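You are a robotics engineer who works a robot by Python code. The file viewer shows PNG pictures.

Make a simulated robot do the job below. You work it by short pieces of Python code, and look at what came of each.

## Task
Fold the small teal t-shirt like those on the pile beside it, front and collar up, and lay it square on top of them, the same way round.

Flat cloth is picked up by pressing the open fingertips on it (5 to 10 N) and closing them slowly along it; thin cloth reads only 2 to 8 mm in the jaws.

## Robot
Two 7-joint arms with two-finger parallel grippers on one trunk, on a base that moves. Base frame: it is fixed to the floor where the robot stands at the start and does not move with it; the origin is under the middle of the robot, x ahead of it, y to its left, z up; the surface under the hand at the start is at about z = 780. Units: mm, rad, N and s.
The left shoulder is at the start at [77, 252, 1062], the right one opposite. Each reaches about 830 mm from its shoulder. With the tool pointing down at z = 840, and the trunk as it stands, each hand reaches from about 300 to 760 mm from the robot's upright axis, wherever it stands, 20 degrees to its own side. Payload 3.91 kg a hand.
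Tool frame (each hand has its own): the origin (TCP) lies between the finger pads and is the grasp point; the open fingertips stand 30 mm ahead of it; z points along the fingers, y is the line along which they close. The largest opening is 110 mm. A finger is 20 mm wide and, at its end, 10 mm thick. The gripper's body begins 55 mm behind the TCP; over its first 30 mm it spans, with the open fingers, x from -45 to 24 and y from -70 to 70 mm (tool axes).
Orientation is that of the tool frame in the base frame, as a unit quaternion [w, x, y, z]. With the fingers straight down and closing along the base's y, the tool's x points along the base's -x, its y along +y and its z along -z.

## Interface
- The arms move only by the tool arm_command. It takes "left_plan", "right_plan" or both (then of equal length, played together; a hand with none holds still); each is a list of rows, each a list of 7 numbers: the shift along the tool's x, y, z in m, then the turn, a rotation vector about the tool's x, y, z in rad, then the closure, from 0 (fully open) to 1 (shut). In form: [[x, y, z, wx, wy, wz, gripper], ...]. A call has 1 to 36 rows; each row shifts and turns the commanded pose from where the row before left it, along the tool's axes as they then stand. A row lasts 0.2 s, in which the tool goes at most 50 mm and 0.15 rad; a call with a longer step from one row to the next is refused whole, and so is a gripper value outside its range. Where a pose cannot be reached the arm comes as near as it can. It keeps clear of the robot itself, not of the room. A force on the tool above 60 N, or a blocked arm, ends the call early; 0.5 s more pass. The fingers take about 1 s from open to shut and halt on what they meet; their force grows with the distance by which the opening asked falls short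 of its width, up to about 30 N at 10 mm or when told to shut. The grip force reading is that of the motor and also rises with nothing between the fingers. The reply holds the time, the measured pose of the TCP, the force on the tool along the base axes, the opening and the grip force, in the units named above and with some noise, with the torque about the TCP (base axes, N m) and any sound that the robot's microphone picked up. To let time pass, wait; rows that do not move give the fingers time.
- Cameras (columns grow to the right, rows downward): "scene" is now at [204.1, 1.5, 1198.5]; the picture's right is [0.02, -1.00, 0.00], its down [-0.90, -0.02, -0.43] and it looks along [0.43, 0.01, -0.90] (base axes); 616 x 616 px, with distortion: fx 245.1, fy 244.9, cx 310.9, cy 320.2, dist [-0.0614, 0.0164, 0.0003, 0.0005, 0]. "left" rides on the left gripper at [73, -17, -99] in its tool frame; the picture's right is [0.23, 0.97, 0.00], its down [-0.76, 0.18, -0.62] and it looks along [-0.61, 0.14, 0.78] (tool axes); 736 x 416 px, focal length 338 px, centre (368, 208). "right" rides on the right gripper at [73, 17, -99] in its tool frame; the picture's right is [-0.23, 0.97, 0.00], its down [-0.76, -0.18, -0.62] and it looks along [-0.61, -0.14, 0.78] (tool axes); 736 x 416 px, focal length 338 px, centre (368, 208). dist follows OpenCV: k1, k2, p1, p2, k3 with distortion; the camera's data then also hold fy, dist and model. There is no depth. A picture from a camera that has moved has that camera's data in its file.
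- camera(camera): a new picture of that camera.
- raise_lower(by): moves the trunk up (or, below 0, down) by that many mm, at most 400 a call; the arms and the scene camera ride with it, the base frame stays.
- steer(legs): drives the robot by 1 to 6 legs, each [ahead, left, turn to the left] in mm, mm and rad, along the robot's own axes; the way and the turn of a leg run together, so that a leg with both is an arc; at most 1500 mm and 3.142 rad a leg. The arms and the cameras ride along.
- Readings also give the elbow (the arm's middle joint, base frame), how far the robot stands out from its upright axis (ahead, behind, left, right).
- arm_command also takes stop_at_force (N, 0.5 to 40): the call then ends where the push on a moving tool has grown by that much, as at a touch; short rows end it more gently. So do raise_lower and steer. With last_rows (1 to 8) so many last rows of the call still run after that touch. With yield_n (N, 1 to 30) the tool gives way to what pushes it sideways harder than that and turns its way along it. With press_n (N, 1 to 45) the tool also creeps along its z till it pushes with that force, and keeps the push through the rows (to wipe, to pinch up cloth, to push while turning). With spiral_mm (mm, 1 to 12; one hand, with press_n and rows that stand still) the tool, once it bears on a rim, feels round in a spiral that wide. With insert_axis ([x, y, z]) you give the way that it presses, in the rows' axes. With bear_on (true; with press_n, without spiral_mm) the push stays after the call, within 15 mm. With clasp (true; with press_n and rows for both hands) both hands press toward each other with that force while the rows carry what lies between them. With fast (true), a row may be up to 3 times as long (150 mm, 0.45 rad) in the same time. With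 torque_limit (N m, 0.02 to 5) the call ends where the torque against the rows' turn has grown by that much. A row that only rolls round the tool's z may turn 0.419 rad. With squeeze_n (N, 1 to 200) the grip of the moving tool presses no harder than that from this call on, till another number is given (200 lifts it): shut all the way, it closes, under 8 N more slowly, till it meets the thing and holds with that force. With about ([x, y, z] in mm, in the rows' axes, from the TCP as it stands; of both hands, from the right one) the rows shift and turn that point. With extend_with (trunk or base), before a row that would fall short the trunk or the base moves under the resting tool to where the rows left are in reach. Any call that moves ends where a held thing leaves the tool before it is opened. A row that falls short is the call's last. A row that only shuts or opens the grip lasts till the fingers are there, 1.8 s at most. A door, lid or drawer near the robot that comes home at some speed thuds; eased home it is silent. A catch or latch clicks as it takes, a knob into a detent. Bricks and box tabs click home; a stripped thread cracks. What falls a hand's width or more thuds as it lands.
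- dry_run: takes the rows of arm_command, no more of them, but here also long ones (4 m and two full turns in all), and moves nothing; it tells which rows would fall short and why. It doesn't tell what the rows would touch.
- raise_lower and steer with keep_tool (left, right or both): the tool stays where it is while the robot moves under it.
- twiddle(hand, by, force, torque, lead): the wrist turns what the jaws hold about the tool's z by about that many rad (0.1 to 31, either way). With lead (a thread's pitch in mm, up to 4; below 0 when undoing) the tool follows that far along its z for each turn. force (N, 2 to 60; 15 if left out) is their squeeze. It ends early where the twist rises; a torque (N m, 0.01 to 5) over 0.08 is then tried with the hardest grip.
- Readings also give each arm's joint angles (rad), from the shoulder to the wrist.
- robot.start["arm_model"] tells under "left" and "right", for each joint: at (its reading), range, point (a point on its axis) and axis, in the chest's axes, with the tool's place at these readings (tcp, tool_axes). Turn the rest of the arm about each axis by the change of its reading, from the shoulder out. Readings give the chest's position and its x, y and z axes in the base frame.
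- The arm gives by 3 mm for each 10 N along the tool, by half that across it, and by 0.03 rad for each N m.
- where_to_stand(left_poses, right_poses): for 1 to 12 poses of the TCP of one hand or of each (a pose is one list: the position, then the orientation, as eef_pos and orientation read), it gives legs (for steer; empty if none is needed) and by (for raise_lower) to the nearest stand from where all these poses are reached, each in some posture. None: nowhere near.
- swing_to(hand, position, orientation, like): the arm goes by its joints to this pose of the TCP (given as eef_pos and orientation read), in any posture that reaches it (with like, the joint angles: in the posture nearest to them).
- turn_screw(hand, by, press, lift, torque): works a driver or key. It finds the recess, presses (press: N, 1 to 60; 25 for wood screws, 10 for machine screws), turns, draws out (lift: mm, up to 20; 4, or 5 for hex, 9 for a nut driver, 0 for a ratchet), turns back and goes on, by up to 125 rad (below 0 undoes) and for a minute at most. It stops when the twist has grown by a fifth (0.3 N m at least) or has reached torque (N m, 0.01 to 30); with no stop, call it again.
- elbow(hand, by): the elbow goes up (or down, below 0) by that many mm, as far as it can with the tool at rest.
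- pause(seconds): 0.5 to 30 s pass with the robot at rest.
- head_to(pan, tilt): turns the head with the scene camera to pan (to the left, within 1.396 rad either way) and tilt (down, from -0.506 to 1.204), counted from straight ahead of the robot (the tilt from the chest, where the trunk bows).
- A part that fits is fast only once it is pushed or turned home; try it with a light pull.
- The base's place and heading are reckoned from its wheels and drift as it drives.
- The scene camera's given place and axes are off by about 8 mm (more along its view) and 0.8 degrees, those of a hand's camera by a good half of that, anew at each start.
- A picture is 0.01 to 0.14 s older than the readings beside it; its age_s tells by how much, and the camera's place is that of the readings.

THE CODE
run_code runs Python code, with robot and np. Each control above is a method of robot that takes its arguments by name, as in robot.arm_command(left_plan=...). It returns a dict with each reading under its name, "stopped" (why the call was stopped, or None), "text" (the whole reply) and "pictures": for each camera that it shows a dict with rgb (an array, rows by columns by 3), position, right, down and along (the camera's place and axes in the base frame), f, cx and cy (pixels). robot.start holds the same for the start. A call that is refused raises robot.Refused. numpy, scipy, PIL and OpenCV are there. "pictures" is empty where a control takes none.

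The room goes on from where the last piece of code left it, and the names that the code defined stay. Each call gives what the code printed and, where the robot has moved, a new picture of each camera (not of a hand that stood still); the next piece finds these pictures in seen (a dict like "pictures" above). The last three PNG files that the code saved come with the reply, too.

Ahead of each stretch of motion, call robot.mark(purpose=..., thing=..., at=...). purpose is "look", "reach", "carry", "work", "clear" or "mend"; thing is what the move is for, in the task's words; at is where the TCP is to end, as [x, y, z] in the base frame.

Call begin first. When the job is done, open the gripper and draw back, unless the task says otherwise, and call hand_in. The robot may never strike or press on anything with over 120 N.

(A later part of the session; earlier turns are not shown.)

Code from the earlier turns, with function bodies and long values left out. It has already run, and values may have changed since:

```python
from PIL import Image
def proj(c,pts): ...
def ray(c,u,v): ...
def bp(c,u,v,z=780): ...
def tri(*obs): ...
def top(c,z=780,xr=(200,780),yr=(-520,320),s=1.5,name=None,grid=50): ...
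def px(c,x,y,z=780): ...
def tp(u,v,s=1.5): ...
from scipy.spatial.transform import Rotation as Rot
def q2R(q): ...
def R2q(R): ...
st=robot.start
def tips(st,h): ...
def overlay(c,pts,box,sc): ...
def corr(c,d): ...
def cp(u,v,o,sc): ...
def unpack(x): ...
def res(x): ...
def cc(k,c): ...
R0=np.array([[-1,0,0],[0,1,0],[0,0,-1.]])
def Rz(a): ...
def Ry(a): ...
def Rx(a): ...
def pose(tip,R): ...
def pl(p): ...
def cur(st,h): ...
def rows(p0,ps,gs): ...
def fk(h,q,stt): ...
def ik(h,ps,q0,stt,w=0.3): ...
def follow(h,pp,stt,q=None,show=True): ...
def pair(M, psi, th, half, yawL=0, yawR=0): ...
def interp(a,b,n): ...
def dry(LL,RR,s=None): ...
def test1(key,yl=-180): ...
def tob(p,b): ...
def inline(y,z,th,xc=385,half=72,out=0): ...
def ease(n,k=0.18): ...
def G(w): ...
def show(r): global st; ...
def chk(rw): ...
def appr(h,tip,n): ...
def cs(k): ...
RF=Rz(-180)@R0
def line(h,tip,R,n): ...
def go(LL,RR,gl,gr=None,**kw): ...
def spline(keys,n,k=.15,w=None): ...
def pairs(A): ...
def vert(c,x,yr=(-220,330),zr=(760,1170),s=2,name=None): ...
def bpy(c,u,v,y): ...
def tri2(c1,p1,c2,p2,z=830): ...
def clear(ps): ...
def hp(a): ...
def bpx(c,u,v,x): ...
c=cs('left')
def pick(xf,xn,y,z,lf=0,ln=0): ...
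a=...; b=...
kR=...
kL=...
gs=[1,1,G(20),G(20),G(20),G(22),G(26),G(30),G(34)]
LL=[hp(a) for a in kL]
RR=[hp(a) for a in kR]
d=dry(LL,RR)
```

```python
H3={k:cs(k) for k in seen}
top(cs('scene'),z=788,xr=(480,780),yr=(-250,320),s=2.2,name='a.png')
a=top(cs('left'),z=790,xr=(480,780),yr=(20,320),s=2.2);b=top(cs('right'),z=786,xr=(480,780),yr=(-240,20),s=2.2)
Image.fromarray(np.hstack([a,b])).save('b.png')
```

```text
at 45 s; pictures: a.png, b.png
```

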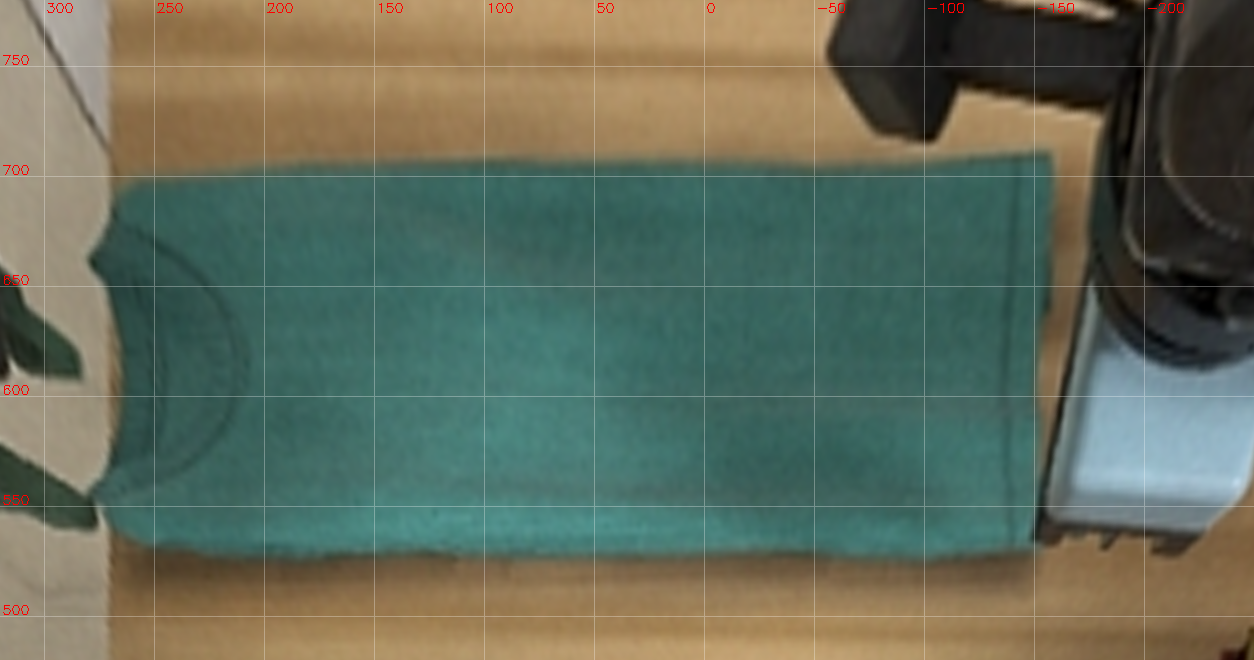

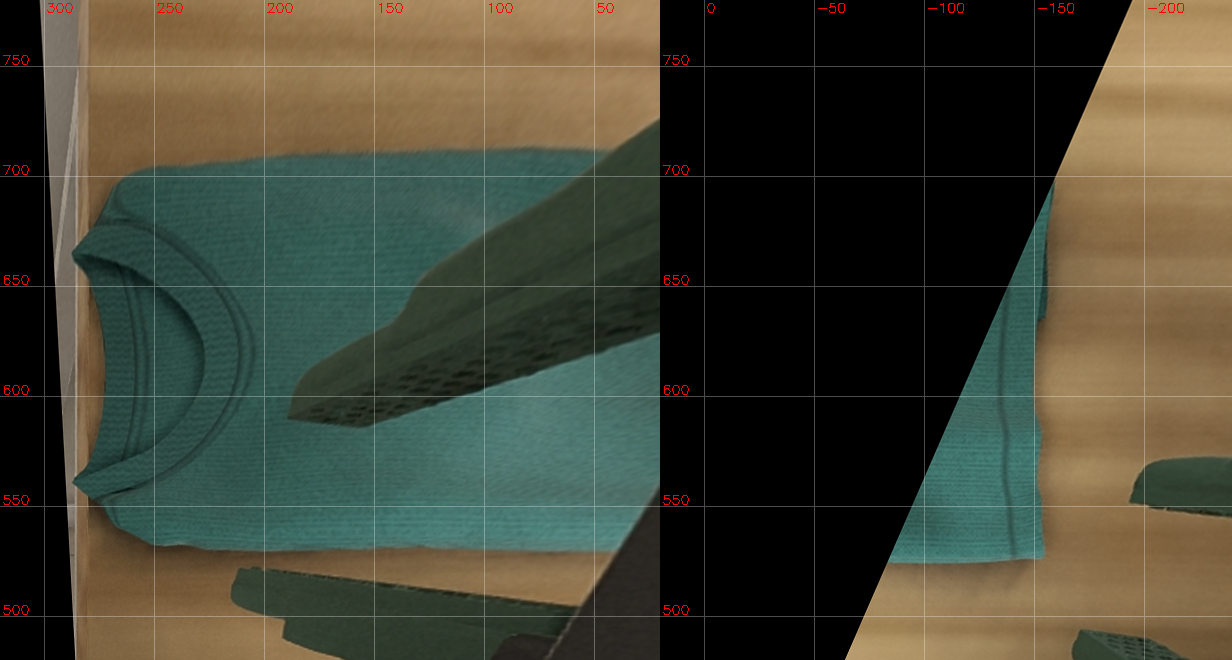

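```python
def duo(c,yaw=0,th=0,lf=4,ln=10,half=71):
    # c: midpoint of the fingertips; left hand far, right hand near; th>0: tools point toward the collar side
    Z=Rz(yaw);d=Z@np.array([half,0,0.]);B=Z@Rx(th)
    return pose(np.array(c)+d,B@Ry(-lf)@RF),pose(np.array(c)-d,B@Ry(-ln)@R0)
def trial(b,th,lf,ln):
    pk=[duo((615,58,830)),duo((615,58,783)),duo((600,70,920))]
    pc=[duo((379,-205,1060),3,0,lf,ln),duo((382,-260,1000),3,th*.3,lf,ln),duo((386,-340,920),3,th*.6,lf,ln),duo((390,-418,848),3,th,lf,ln)]
    sq=pk+[(tob(a,b),tob(c,b)) for a,c in pc]
    return dry([s[0] for s in sq],[s[1] for s in sq])
import itertools
ok=[]
for bx,by,hd in itertools.product((-40,-90,-140),(-150,-220,-290,-360),(0,-12,-24)):
    t=trial((bx,by,hd),15,3,8)
    print(bx,by,hd,t[:150].replace('would fall short','').replace("the arm would meet",''))
```

```text
-40 -150 0 left hand : row 5, 6, 7 (row 5:  the robot's body; short by 4.0 mm and 0.0 rad; no clear posture reaches the last po
-40 -150 -12 left hand : row 7 (row 7:  the robot's body; short by 101.0 mm and 0.105 rad; no clear posture reaches the last pose
-40 -150 -24 right hand : row 4, 5 (row 4:  the robot's body; short by 61.0 mm and 0.14 rad; another posture of the arm reaches t
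-40 -220 0 left hand : row 6, 7 (row 6:  the robot's body; short by 10.0 mm and 0.0 rad; no clear posture reaches the last pose
-40 -220 -12 left hand : row 7 (row 7:  the robot's body; short by 18.0 mm and 0.017 rad; no clear posture reaches the last pose 
-40 -220 -24 right hand : row 4, 5 (row 4:  the robot's body; short by 80.0 mm and 0.14 rad; another posture of the arm reaches t
-40 -290 0 left hand : row 7 (row 7:  the robot's body; short by 45.0 mm and 0.052 rad; no clear posture reaches the last pose 
-40 -290 -12 right hand : row 4, 5, 6 (row 4:  the robot's body; short by 75.0 mm and 0.087 rad; another posture of the arm reach
-40 -290 -24 right hand : row 4, 5, 6 (row 4:  the robot's body; short by 134.0 mm and 0.192 rad; another posture of the arm reac
-40 -360 0 right hand : row 4, 5 (row 4:  the robot's body; short by 65.0 mm and 0.017 rad; another posture of the arm reaches 
-40 -360 -12 right hand : row 4, 5, 6 (row 4:  the robot's body; short by 139.0 mm and 0.122 rad; another posture of the arm reac
-40 -360 -24 right hand : row 4, 5, 6 (row 4:  the robot's body; short by 230.0 mm and 0.297 rad; another posture of the arm reac
-90 -150 0 left hand : row 5, 6, 7 (row 5:  the robot's body; short by 36.0 mm and 0.035 rad; no clear posture reaches the last
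-90 -150 -12 left hand : row 6, 7 (row 6:  the robot's body; short by 10.0 mm and 0.0 rad; no clear posture reaches the last pose
-90 -150 -24 left hand : row 7 (row 7:  the robot's body; short by 12.0 mm and 0.017 rad; no clear posture reaches the last pose 
-90 -220 0 left hand : row 6, 7 (row 6:  the robot's body; short by 48.0 mm and 0.017 rad; no clear posture reaches the last po
-90 -220 -12 left hand : row 7 (row 7:  the robot's body; short by 36.0 mm and 0.035 rad; no clear posture reaches the last pose 
-90 -220 -24 right hand : row 4, 5 (row 4:  the robot's body; short by 68.0 mm and 0.14 rad; another posture of the arm reaches t
-90 -290 0 left hand : row 7 (row 7:  the robot's body; short by 68.0 mm and 0.07 rad; no clear posture reaches the last pose f
-90 -290 -12 right hand : row 4, 5 (row 4:  the robot's body; short by 56.0 mm and 0.07 rad; another posture of the arm reaches t
-90 -290 -24 right hand : row 4, 5 (row 4:  the robot's body; short by 157.0 mm and 0.262 rad; another posture of the arm reaches
-90 -360 0 right hand : row 4, 5 (row 4:  the robot's body; short by 39.0 mm and 0.017 rad; another posture of the arm reaches 
-90 -360 -12 right hand : row 4, 5 (row 4:  the robot's body; short by 147.0 mm and 0.157 rad; another posture of the arm reaches
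-90 -360 -24 right hand : row 4, 5, 6 (row 4:  the robot's body; short by 230.0 mm and 0.314 rad; another posture of the arm reac
-140 -150 0 left hand : row 4, 5, 6, 7 (row 4:  the robot's body; short by 13.0 mm and 0.0 rad; no clear posture reaches the las
-140 -150 -12 left hand : row 6, 7 (row 6:  the robot's body; short by 48.0 mm and 0.017 rad; no clear posture reaches the last po
-140 -150 -24 left hand : row 7 (row 7:  the robot's body; short by 42.0 mm and 0.035 rad; no clear posture reaches the last pose 
-140 -220 0 left hand : row 6, 7 (row 6:  the robot's body; short by 98.0 mm and 0.07 rad; no clear posture reaches the last pos
-140 -220 -12 left hand : row 7 (row 7:  the robot's body; short by 67.0 mm and 0.07 rad; no clear posture reaches the last pose f
-140 -220 -24 right hand : row 4, 5 (row 4:  the robot's body; short by 74.0 mm and 0.175 rad; another posture of the arm reaches 
-140 -290 0 left hand : row 7 (row 7:  the robot's body; short by 106.0 mm and 0.105 rad; no clear posture reaches the last pose
-140 -290 -12 right hand : row 4 (row 4:  the robot's body; short by 51.0 mm and 0.07 rad; another posture of the arm reaches the 
-140 -290 -24 right hand : row 4, 5, 6 (row 4:  the robot's body; short by 164.0 mm and 0.279 rad; another posture of the arm reac
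-140 -360 0 left hand : row 7 (row 7:  the robot's body; short by 24.0 mm and 0.017 rad; no clear posture reaches the last pose 
-140 -360 -12 right hand : row 4, 5 (row 4:  the robot's body; short by 147.0 mm and 0.157 rad; another posture of the arm reaches
-140 -360 -24 right hand : row 4, 5, 6 (row 4:  the robot's body; short by 232.0 mm and 0.332 rad; another posture of the arm reac
at 45 s; pictures: scene
```

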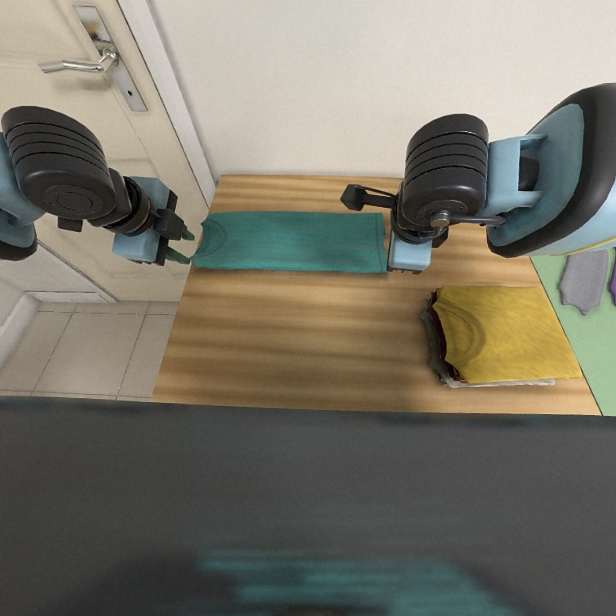

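```python
def arc(h,tip,R,n,rise=0,late=1.0):
    a=cur(st,h);t0=a[0]+30*a[1][:,2];rv=Rot.from_matrix(a[1].T@R).as_rotvec();out=[]
    for s in ease(n,.22):
        p=t0+(np.array(tip)-t0)*np.array([s,s,s**late])+[0,0,rise*np.sin(np.pi*s)]
        out.append(pose(p,a[1]@Rot.from_rotvec(rv*s).as_matrix()))
    return out
RL=Ry(-3)@RF;RRr=Ry(-8)@R0
n=16
LL=arc('left',(687,60,815),RL,n,late=2.5);RR=arc('right',(543,58,813),RRr,n,late=2.5)
gs=[G(34+18*min(1,1.5*s)) for s in ease(n)]
print(chk(rows(cur(st,'left'),LL,1)),chk(rows(cur(st,'right'),RR,1)))
d=dry(LL+[pose((687,60,783),RL)],RR+[pose((543,58,781),RRr)]);print(d)
if d.startswith('every'):
    robot.mark(purpose='reach',thing='small teal t-shirt, both edges at mid-length',at=[685,60,815])
    r=go(LL,RR,gs)
```

```text
(np.float64(21.9), np.float64(0.118)) (np.float64(17.7), np.float64(0.137))
every row is in reach
stopped None t 48.5
left tip [687.2  58.8 814.8] z [ 0.05 -0.   -1.  ] x [1.   0.   0.05] F [-0.6, 0.6, -1.1] w 51.4 g 0.1 q [2.108, -0.028, -1.635, 0.588, 1.585, -1.471, -2.524]
right tip [543.6  58.2 813.3] z [ 0.14  0.   -0.99] x [-0.99  0.   -0.14] F [-0.2, 0.0, 0.4] w 51.4 g 0.1 q [2.11, 0.033, -1.634, 1.363, -1.717, 1.468, -1.798]
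at 48 s; pictures: scene, right, left
```

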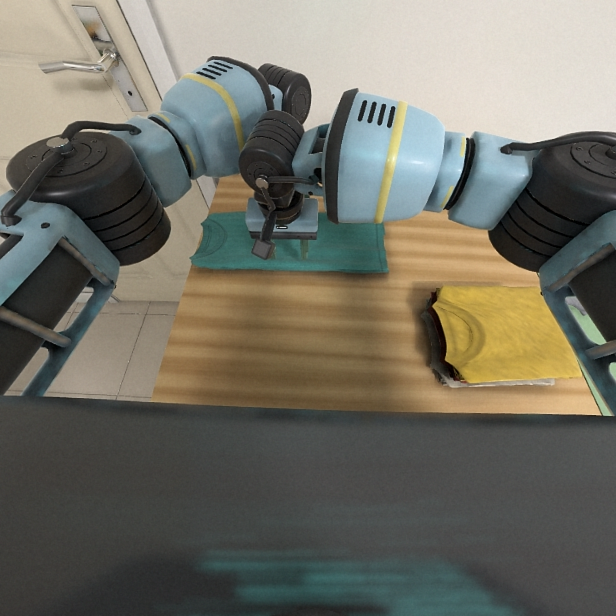

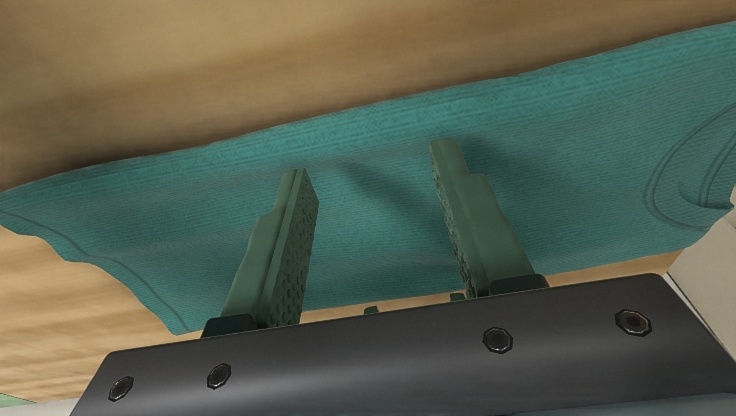

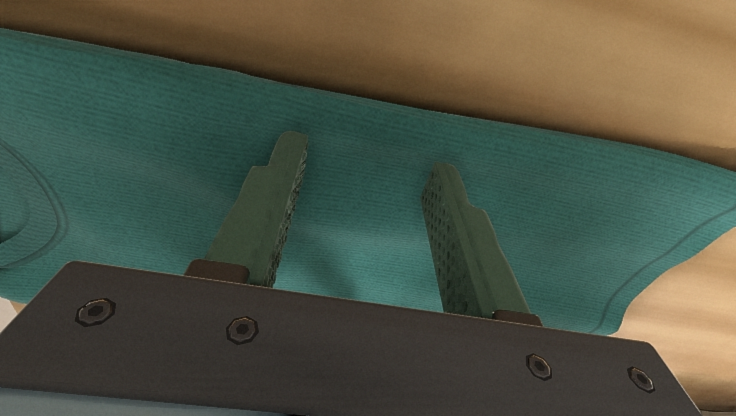

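```python
a=top(cs('left'),z=788,xr=(500,740),yr=(-200,320),s=2.2);b=top(cs('right'),z=786,xr=(500,740),yr=(-200,320),s=2.2)
Image.fromarray(np.vstack([a,b])).save('a.png')
```

```text
at 48 s; pictures: a.png
```

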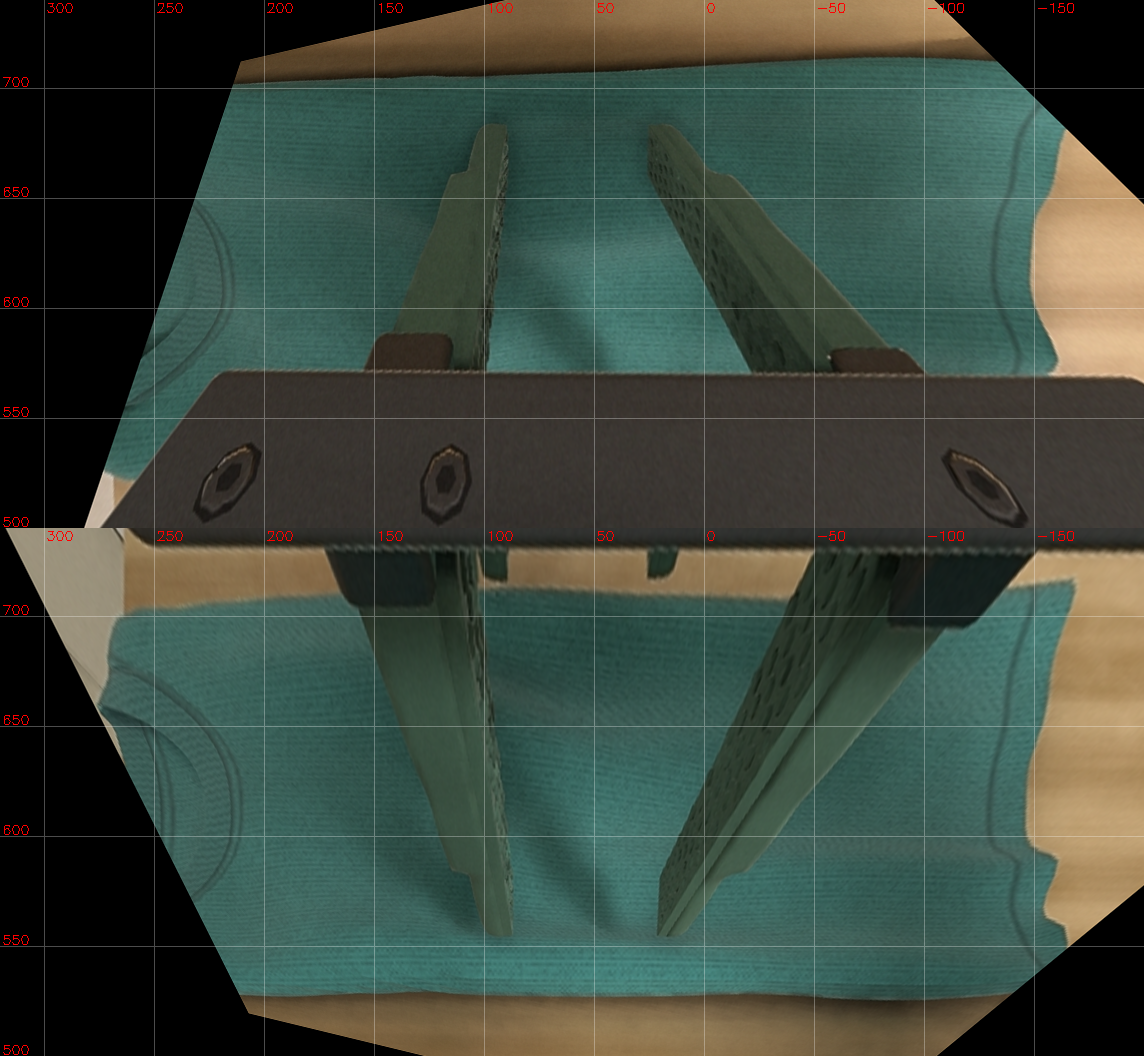

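```python
go(line('left',(688,61,791),RL,3),line('right',(544,58,788),RRr,3),G(52))
z=[[0,0,0,0,0,0,G(52)]]*6
r=robot.arm_command(left_plan=z,right_plan=z,press_n=8);show(r)
if min(r['left_ft_force'][2],r['right_ft_force'][2])>4.5:
    z=[[0,0,0,0,0,0,G(w)] for w in (46,40,34,28,22,16,10,0)]+[[0,0,0,0,0,0,1.0]]
    r=robot.arm_command(left_plan=z,right_plan=z,press_n=8);show(r)
```

```text
stopped None t 49.4
left tip [688.   61.8 792. ] z [ 0.06  0.01 -1.  ] x [ 1.   -0.    0.06] F [-0.9, 0.6, -0.2] w 51.4 g 0.1 q [2.07, -0.028, -1.642, 0.585, 1.557, -1.435, -2.522]
right tip [543.2  58.3 788.6] z [ 0.14 -0.01 -0.99] x [-0.99 -0.   -0.14] F [0.1, 0.0, 1.1] w 51.4 g 0.0 q [2.075, 0.023, -1.663, 1.346, -1.747, 1.44, -1.798]
stopped None t 50.8
left tip [688.8  62.  787.4] z [ 0.06  0.   -1.  ] x [1.   0.   0.06] F [-1.3, 1.0, 7.1] w 51.4 g 0.1 q [2.061, -0.037, -1.641, 0.567, 1.55, -1.426, -2.531]
right tip [544.1  58.1 782.4] z [ 0.14 -0.   -0.99] x [-0.99 -0.   -0.14] F [-0.5, 0.3, 6.3] w 51.4 g 0.1 q [2.063, 0.021, -1.669, 1.335, -1.756, 1.428, -1.803]
stopped None t 55.3
left tip [688.8  61.2 787.1] z [ 0.06  0.   -1.  ] x [1.   0.   0.06] F [-1.2, 0.9, 8.6] w 6.6 g 20.0 q [2.058, -0.038, -1.634, 0.56, 1.546, -1.426, -2.534]
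right tip [544.4  58.3 782. ] z [ 0.14 -0.   -0.99] x [-0.99  0.   -0.14] F [-0.5, -0.4, 8.2] w 4.9 g 29.4 q [2.061, 0.021, -1.667, 1.33, -1.754, 1.426, -1.808]
at 55 s; pictures: scene, right, left
```

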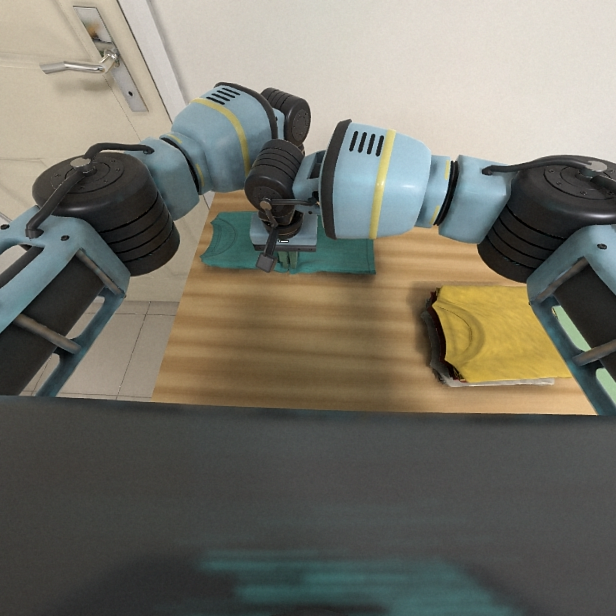

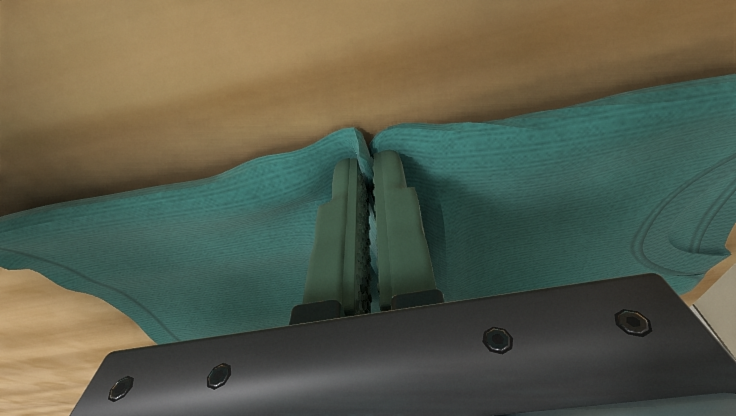

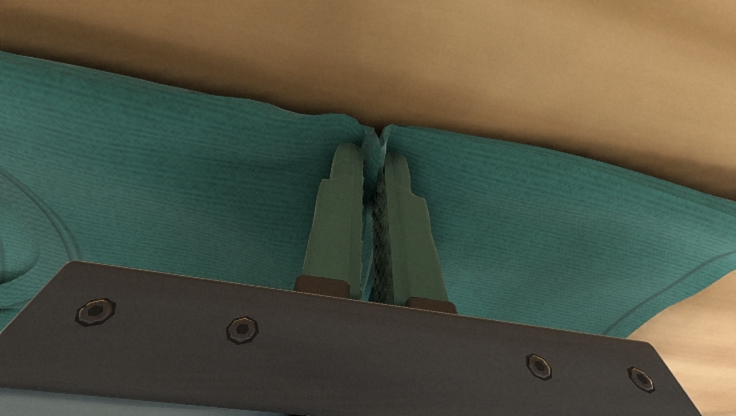

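```python
def duos(A):
    PP=[duo(a[:3],a[3],a[4],a[5],a[6],a[7]) for a in A]
    return [(p[0][0]+[0,0,2.5],p[0][1]) for p in PP],[(p[1][0]-[0,0,2.5],p[1][1]) for p in PP]
W2=[1,1,1,3,3,1,1,0]
k=[(616.6,59.7,784.6,1.1,0,3.3,8,72.2),(614,62,840,1.1,0,4,8,72.7),(603,65,910,1.1,0,5,8,73),(582,68,970,1.1,0,6,8,73),(548,70,1002,1.1,0,6,8,73)]
LL,RR=duos(spline(k,16,k=.25,w=W2));d=dry(LL,RR);print(d)
if d.startswith('every'):
    robot.mark(purpose='work',thing='small teal t-shirt, fold in half by lifting its middle',at=[618,71,1034])
    r=go(LL,RR,1.0)
```

```text
every row is in reach
stopped None t 58.7
left tip [622.6  72.1 999.7] z [ 0.1   0.   -0.99] x [0.99 0.02 0.1 ] F [-1.6, 0.5, -1.6] w 6.6 g 19.0 q [2.393, 0.211, -1.51, 1.11, 1.665, -1.728, -2.213]
right tip [475.3  69.  995.2] z [ 0.14  0.01 -0.99] x [-0.99 -0.02 -0.14] F [0.9, -0.2, -0.1] w 4.9 g 29.8 q [2.386, 0.024, -1.405, 1.496, -1.471, 1.742, -1.67]
at 59 s; pictures: scene, right, left
```

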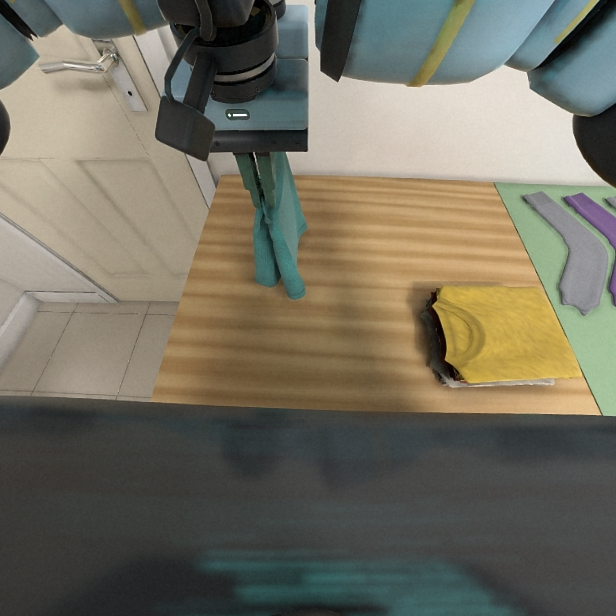

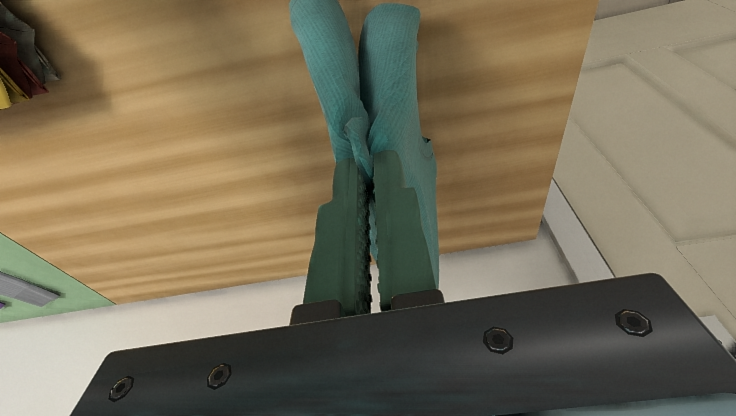

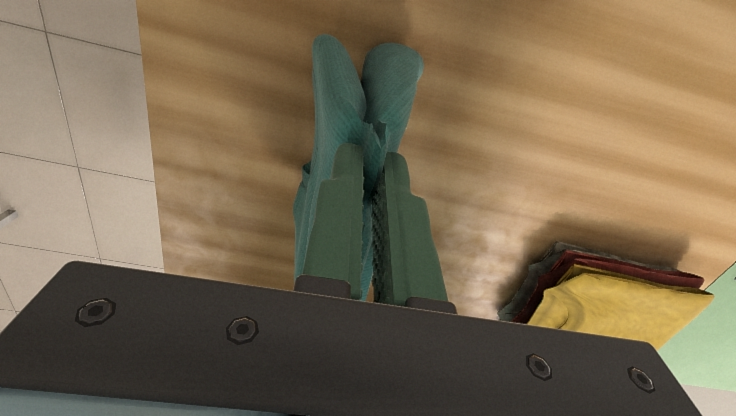

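```python
def trial2(b,th0,th1,l0,l1,dl=2):
    pc=[duo((379,-205,1060),3,th0,l0,l0+dl,73),duo((382,-260,1000),3,.7*th0+.3*th1,.7*l0+.3*l1,.7*l0+.3*l1+dl,73),duo((386,-340,920),3,.3*th0+.7*th1,.3*l0+.7*l1,.3*l0+.7*l1+dl,73),duo((390,-418,848),3,th1,l1,l1+dl,73)]
    sq=[(tob(a,b),tob(c,b)) for a,c in pc]
    return dry([s[0] for s in sq],[s[1] for s in sq])
for bx,by,hd in itertools.product((-30,-70,-110),(-330,-380,-430),(0,10)):
    for th0,th1,l0,l1 in [(20,25,5,12)]:
        t=trial2((bx,by,hd),th0,th1,l0,l1)
        print(bx,by,hd,th0,th1,t[:130].replace('would fall short','').replace("the arm would meet",''))
```

```text
-30 -330 0 20 25 left hand : row 2, 4 (row 2:  the other arm; short by 55.0 mm and 0.017 rad; no clear posture re
-30 -330 10 20 25 left hand : row 1, 3, 4 (row 1:  the other arm; short by 12.0 mm and 0.035 rad; no clear posture
-30 -380 0 20 25 left hand : row 4 (row 4:  the other arm; short by 7.0 mm and 0.0 rad; the last pose is in reach
-30 -380 10 20 25 left hand : row 2, 4 (row 2:  the other arm; short by 51.0 mm and 0.017 rad; no clear posture re
-30 -430 0 20 25 left hand : row 4 (row 4:  the other arm; short by 12.0 mm and 0.0 rad; the last pose is in reac
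-30 -430 10 20 25 left hand : row 2, 4 (row 2:  the other arm; short by 62.0 mm and 0.035 rad; the last pose is in
-70 -330 0 20 25 left hand : row 4 (row 4:  the robot's body; short by 58.0 mm and 0.035 rad; no clear posture re
-70 -330 10 20 25 left hand : row 2, 3, 4 (row 2:  the other arm; short by 51.0 mm and 0.017 rad; no clear posture
-70 -380 0 20 25 right hand : row 1, 2 (row 1:  the robot's body; short by 42.0 mm and 0.105 rad; another posture
-70 -380 10 20 25 left hand : row 4 (row 4:  the robot's body; short by 95.0 mm and 0.052 rad; no clear posture re
-70 -430 0 20 25 right hand : row 1, 2 (row 1:  the robot's body; short by 50.0 mm and 0.087 rad; another posture
-70 -430 10 20 25 left hand : row 4 (row 4:  the robot's body; short by 24.0 mm and 0.017 rad; the last pose is in
-110 -330 0 20 25 left hand : row 4 (row 4:  the robot's body; short by 71.0 mm and 0.035 rad; no clear posture re
-110 -330 10 20 25 left hand : row 2, 3, 4 (row 2:  the robot's body; short by 8.0 mm and 0.0 rad; no clear posture
-110 -380 0 20 25 every row is in reach
-110 -380 10 20 25 left hand : row 3, 4 (row 3:  the robot's body; short by 27.0 mm and 0.017 rad; no clear posture
-110 -430 0 20 25 right hand : row 1 (row 1:  the robot's body; short by 40.0 mm and 0.087 rad; another posture of
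-110 -430 10 20 25 left hand : row 4 (row 4:  the robot's body; short by 70.0 mm and 0.035 rad; no clear posture re
at 60 s; pictures: scene
```

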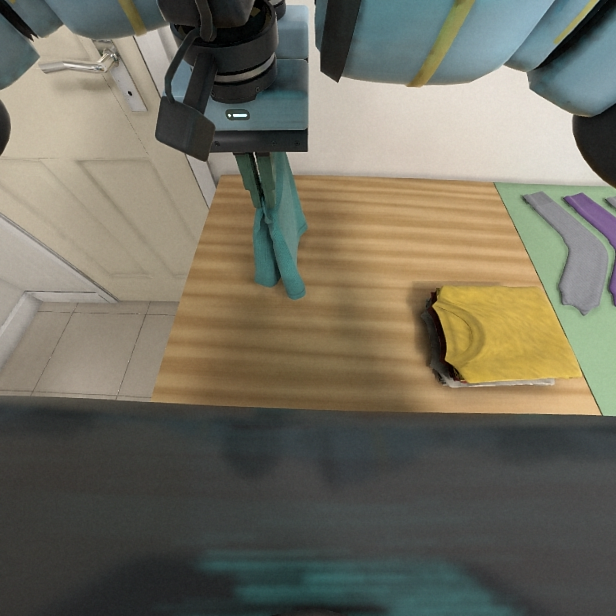

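```python
for par in [(20,25,5,12,2),(20,25,3,12,4),(25,25,3,14,3),(20,18,3,12,4)]:
    print(par)
    for bx in (-90,-110,-130,-150):
        o=[]
        for by in (-355,-370,-385,-400):
            t=trial2((bx,by,0),*par);o.append('ok' if t.startswith('every') else t[0]+t.split('row')[1][:6].strip()+('A' if 'other arm' in t else 'B')+t.split('short by')[1][:4])
        print(bx,o)
```

```text
(20, 25, 5, 12, 2)
-90 ['l4 (B 24.', 'l4 (B 12.', 'r1 (B 23.', 'r1 (B 24.']
-110 ['l4 (B 36.', 'l4 (B 22.', 'ok', 'ok']
-130 ['l4 (B 58.', 'l4 (B 36.', 'l4 (B 10.', 'ok']
-150 ['l4 (B 70.', 'l4 (B 48.', 'l4 (B 24.', 'ok']
(20, 25, 3, 12, 4)
-90 ['l4 (B 34.', 'l4 (B 12.', 'r1 (B 23.', 'r1 (B 24.']
-110 ['l4 (B 48.', 'l4 (B 22.', 'ok', 'ok']
-130 ['l4 (B 60.', 'l4 (B 36.', 'l4 (B 10.', 'ok']
-150 ['l4 (B 71.', 'l4 (B 46.', 'l4 (B 24.', 'l4 (B 12.']
(25, 25, 3, 14, 3)
-90 ['l4 (B 34.', 'l4 (B 9.0', 'r1 (B 10.', 'r1 (B 11.']
-110 ['l4 (B 47.', 'l4 (B 24.', 'ok', 'ok']
-130 ['l4 (B 59.', 'l4 (B 36.', 'l4 (B 10.', 'ok']
-150 ['l4 (B 80.', 'l4 (B 47.', 'l4 (B 24.', 'ok']
(20, 18, 3, 12, 4)
-90 ['r1 (B 20.', 'r1 (B 22.', 'r1 (B 23.', 'r1 (B 24.']
-110 ['ok', 'ok', 'ok', 'ok']
-130 ['l4 (B 24.', 'ok', 'ok', 'ok']
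-150 ['l4 (B 35.', 'l4 (B 12.', 'ok', 'ok']
at 60 s; pictures: scene
```

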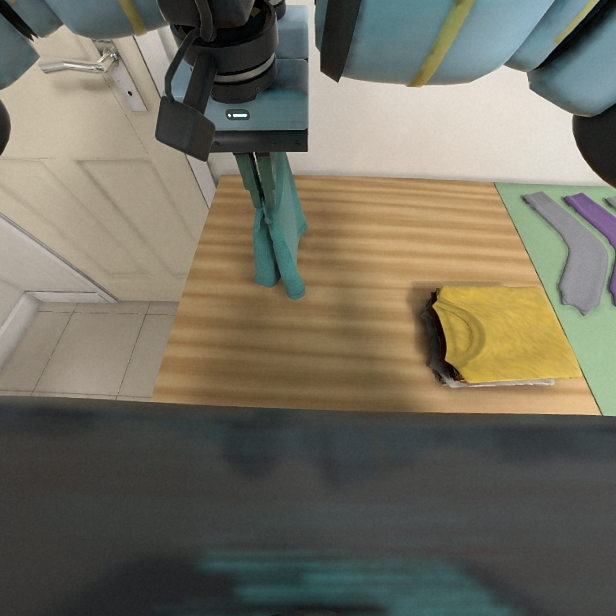

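```python
k=[(549,70.5,997.5,1.1,0,6,8,73.4),(530,120,1003,2,10,5,8,73.4),(504,172,1005,3,20,4,8,73.4)]
LL,RR=duos(spline(k,10,k=.35,w=W2))
rest=[(504,172,1005,3,20,4,8,73.4),(506,120,985,3,21,6,10,73.4),(510,50,935,3,22,9,13,73.4),(513,0,880,3,23,11,15,73.4),(515,-18,848,3,24,12,16,73.4)]
L2,R2=duos(spline(rest,10,w=W2));d=dry(LL+L2,RR+R2);print(d)
if d.startswith('every'):
    robot.mark(purpose='carry',thing='small teal t-shirt, to the pile',at=[452,-228,1035])
    r=go(LL,RR,1.0)
    r=robot.steer(legs=[[-125,-130,0]]);show(r);print(r['text'][-420:])
```

```text
every row is in reach
stopped None t 62.7
left tip [ 577.3  175.6 1007.2] z [ 0.05  0.34 -0.94] x [1.   0.03 0.06] F [-1.4, 0.0, -1.6] w 6.3 g 18.4 q [2.604, 0.346, -1.84, 1.367, 1.778, -1.822, -2.175]
right tip [ 430.9  167.7 1002.1] z [ 0.12  0.34 -0.93] x [-0.99 -0.01 -0.13] F [0.5, -0.4, -0.1] w 4.9 g 29.6 q [2.307, -0.051, -1.311, 1.566, -1.546, 1.478, -1.522]
stopped None t 65.2
left tip [ 449.7   44.5 1007.1] z [ 0.05  0.35 -0.94] x [1.   0.03 0.06] F [-1.4, 0.0, -1.5] w 6.3 g 18.7 q [2.604, 0.34, -1.841, 1.365, 1.777, -1.827, -2.175]
right tip [ 303.4   36.4 1002.1] z [ 0.12  0.34 -0.93] x [-0.99 -0.01 -0.13] F [0.3, -0.4, -0.1] w 4.9 g 29.9 q [2.307, -0.052, -1.311, 1.564, -1.546, 1.478, -1.524]
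grip_force: 29.9
right_joint angles: [2.307, -0.052, -1.311, 1.564, -1.546, 1.478, -1.524]
right_elbow: [274.9, -337.0, 1126.1]
trunk travel left (down, up): [-325.0, 190.0]
robot x, y, heading: [-126.2, -131.1, 0.001]
stands out: [670.0, 310.0, 410.0, 310.0]
chest position: [-66.9, -131.6, 1072.5]
chest axes: [[0.8456, 0.0014, -0.5339], [-0.0015, 1.0, 0.0001], [0.5339, 0.0007, 0.8456]]
head pan, tilt: [0.023, 1.131]
at 66 s; pictures: scene, right, left
```

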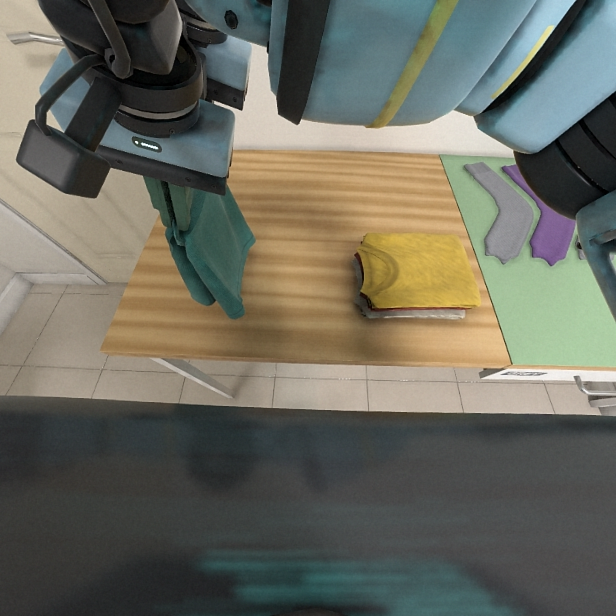

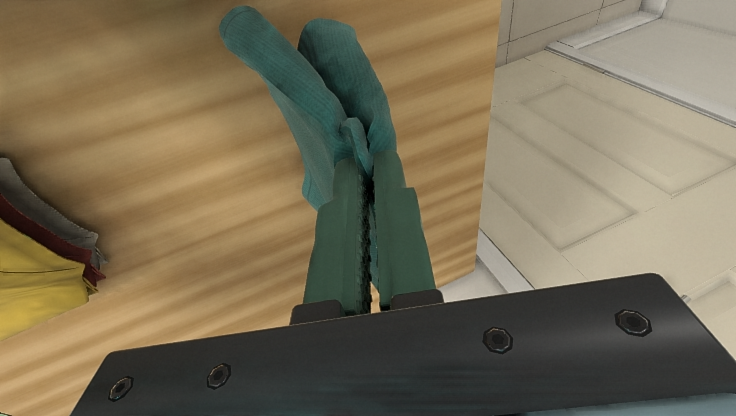

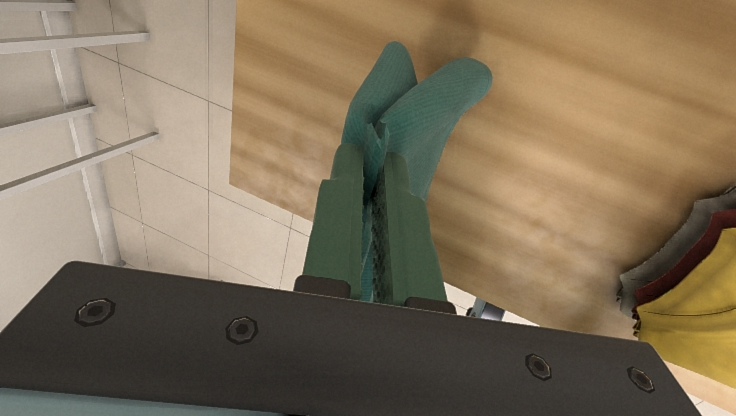

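```python
H4={k:cs(k) for k in seen};c=H4['scene']
Image.fromarray(seen['scene']['rgb']).crop((456,340,616,420)).resize((1280,640),Image.BICUBIC).save('a.png')
Image.fromarray(seen['scene']['rgb']).crop((130,160,290,330)).resize((960,1020),Image.BICUBIC).save('b.png')
top(c,z=832,xr=(230,560),yr=(-520,-130),s=3,name='c.png')
print(c['position'],'leg foot',bp(c,232,396,0),'chest edge on floor',bp(c,400,410,0),bp(c,400,410,300),'table edge',bp(c,400,365,780))
for uv in [(480,377),(490,376),(580,380),(590,405),(612,412)]:
    print(uv,[bp(c,*uv,z).round(0) for z in (740,700,600,500,400)])
print('hem near',tri((c,237,319),(H4['right'],240,8)),'hem far',tri((c,254,240),(H4['left'],478,62)),'sh near',tri((c,205,305),(H4['right'],325,20)))
```

```text
[  82.97  -130.943 1205.607] leg foot [247.973 251.407   0.   ] chest edge on floor [ 210.611 -548.07     0.   ] [ 178.849 -444.273  300.   ] table edge [ 205.054 -287.027  780.   ]
(480, 377) [array([ 196., -458.,  740.]), array([ 206., -486.,  700.]), array([ 230., -556.,  600.]), array([ 255., -626.,  500.]), array([ 279., -696.,  400.])]
(490, 376) [array([ 199., -479.,  740.]), array([ 209., -509.,  700.]), array([ 234., -583.,  600.]), array([ 258., -658.,  500.]), array([ 283., -733.,  400.])]
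(580, 380) [array([ 195., -662.,  740.]), array([ 204., -708.,  700.]), array([ 228., -822.,  600.]), array([ 252., -936.,  500.]), array([  276., -1050.,   400.])]
(590, 405) [array([ 147., -660.,  740.]), array([ 153., -706.,  700.]), array([ 167., -819.,  600.]), array([ 181., -933.,  500.]), array([  195., -1046.,   400.])]
(612, 412) [array([ 136., -696.,  740.]), array([ 141., -744.,  700.]), array([ 152., -866.,  600.]), array([ 163., -987.,  500.]), array([  175., -1108.,   400.])]
hem near (array([275.185,  13.444, 799.039]), [2.2, 2.2]) hem far (array([478.867,  16.198, 790.348]), [5.9, 5.9]) sh near (array([297.718,  74.685, 809.817]), [1.4, 1.4])
at 66 s; pictures: a.png, b.png, c.png
```

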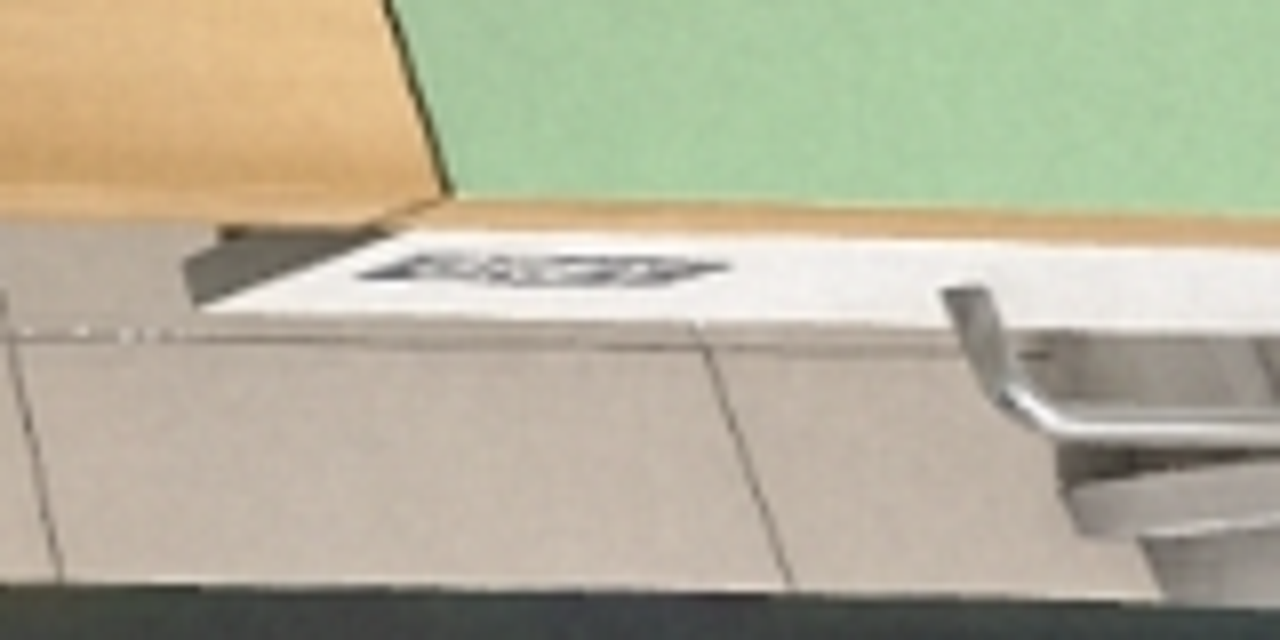

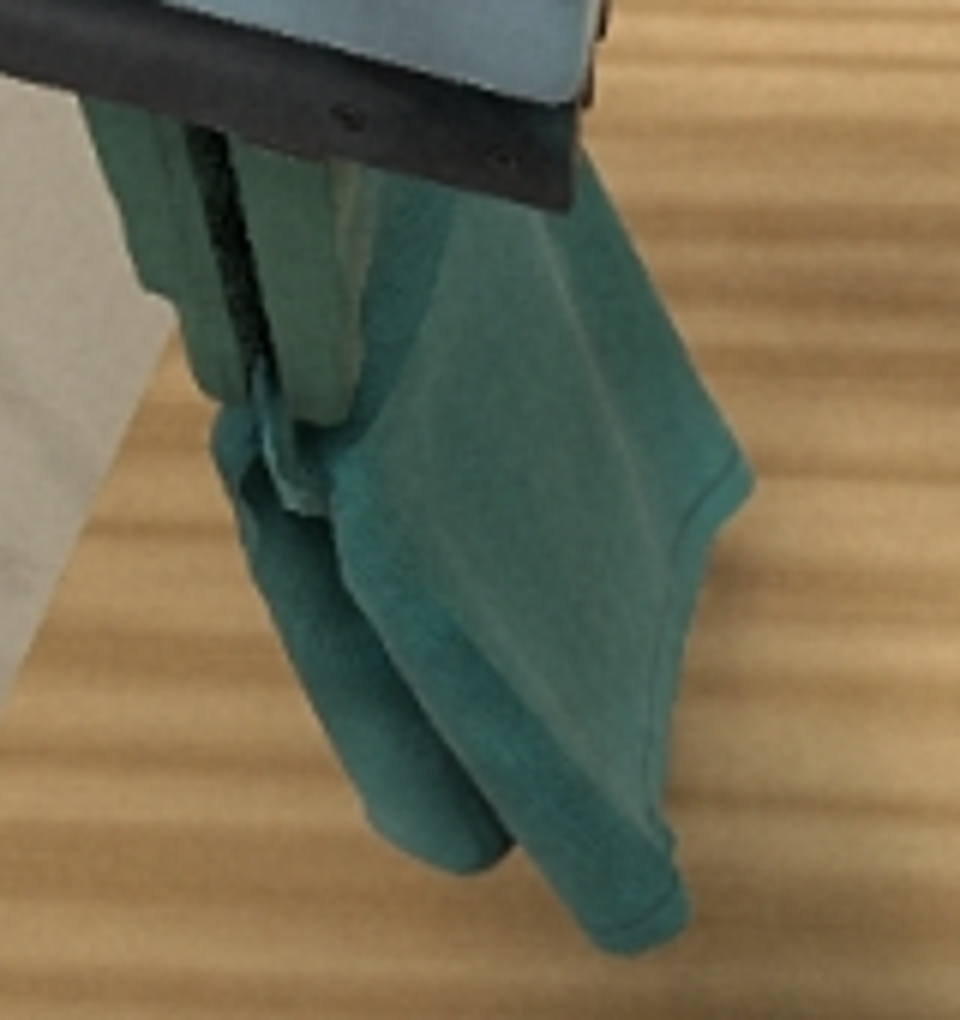

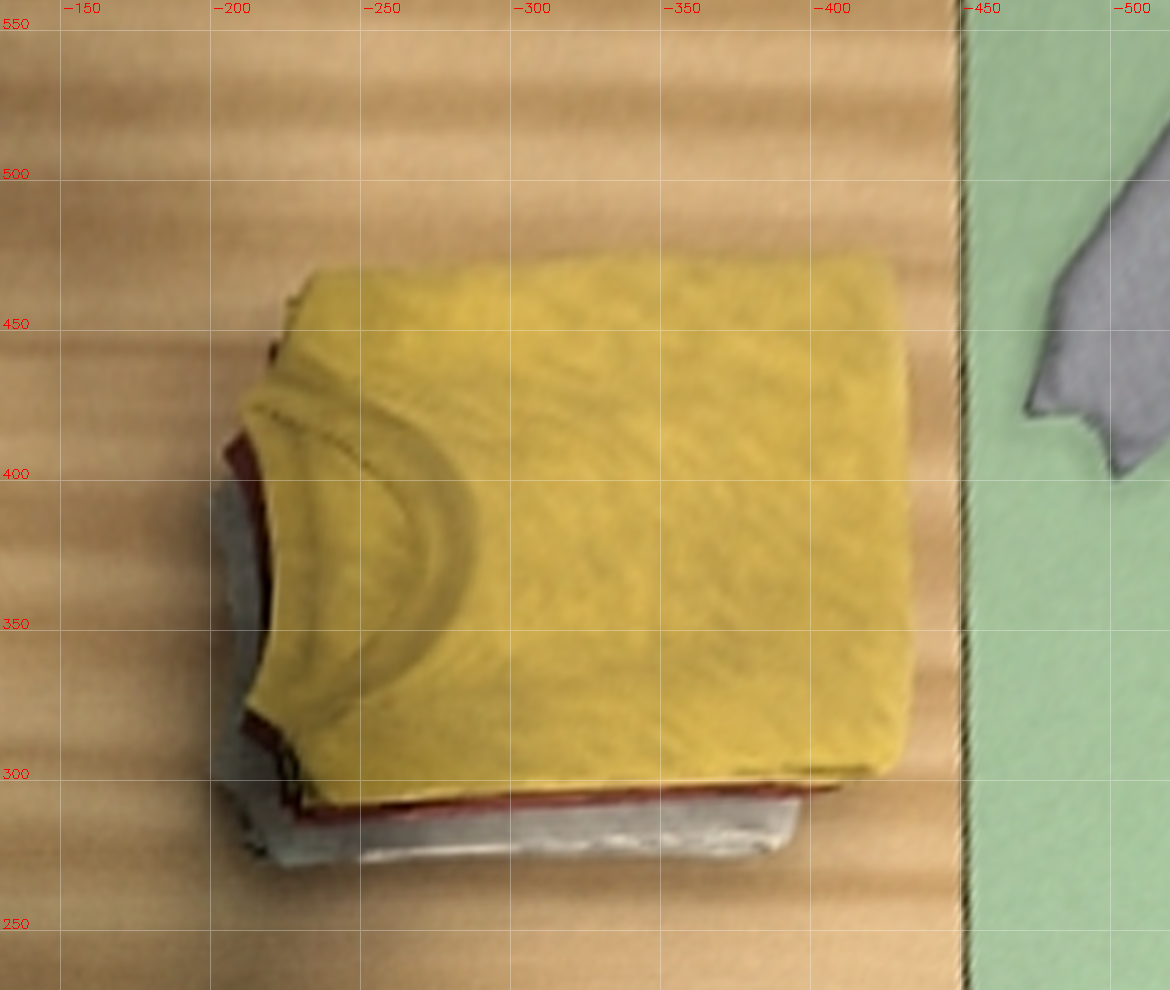

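```python
for k,uvs in (('left',[(468,57),(492,75),(396,41)]),('right',[(240,6),(220,28),(322,18),(350,28)]),('scene',[(235,319),(255,240),(207,306),(247,252)])):
    print(k,H4[k]['position'].round(0))
    for uv in uvs: print('  ',uv,[bp(H4[k],*uv,z).round(0).tolist() for z in (795,810,825)])
a=Image.fromarray(seen['left']['rgb']).crop((300,20,520,220)).resize((880,800),Image.BICUBIC)
b=Image.fromarray(seen['right']['rgb']).crop((200,0,420,200)).resize((880,800),Image.BICUBIC)
Image.fromarray(np.clip(np.hstack([a,b])*1.4,0,255).astype(np.uint8)).save('a.png')
```

```text
left [ 514.   23. 1134.]
   (468, 57) [[479.0, 32.0, 795.0], [480.0, 31.0, 810.0], [482.0, 31.0, 825.0]]
   (492, 75) [[472.0, 6.0, 795.0], [474.0, 7.0, 810.0], [475.0, 7.0, 825.0]]
   (396, 41) [[471.0, 99.0, 795.0], [472.0, 95.0, 810.0], [474.0, 92.0, 825.0]]
right [ 210.    8. 1112.]
   (240, 6) [[273.0, 16.0, 795.0], [270.0, 15.0, 810.0], [267.0, 15.0, 825.0]]
   (220, 28) [[283.0, -6.0, 795.0], [280.0, -5.0, 810.0], [276.0, -4.0, 825.0]]
   (322, 18) [[299.0, 77.0, 795.0], [294.0, 74.0, 810.0], [290.0, 70.0, 825.0]]
   (350, 28) [[313.0, 100.0, 795.0], [308.0, 95.0, 810.0], [304.0, 91.0, 825.0]]
scene [  83. -131. 1206.]
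   (235, 319) [[279.0, 17.0, 795.0], [272.0, 12.0, 810.0], [265.0, 7.0, 825.0]]
   (255, 240) [[476.0, 7.0, 795.0], [462.0, 2.0, 810.0], [447.0, -3.0, 825.0]]
   (207, 306) [[305.0, 77.0, 795.0], [297.0, 69.0, 810.0], [289.0, 62.0, 825.0]]
   (247, 252) [[441.0, 19.0, 795.0], [428.0, 14.0, 810.0], [415.0, 8.0, 825.0]]
at 66 s; pictures: a.png
```

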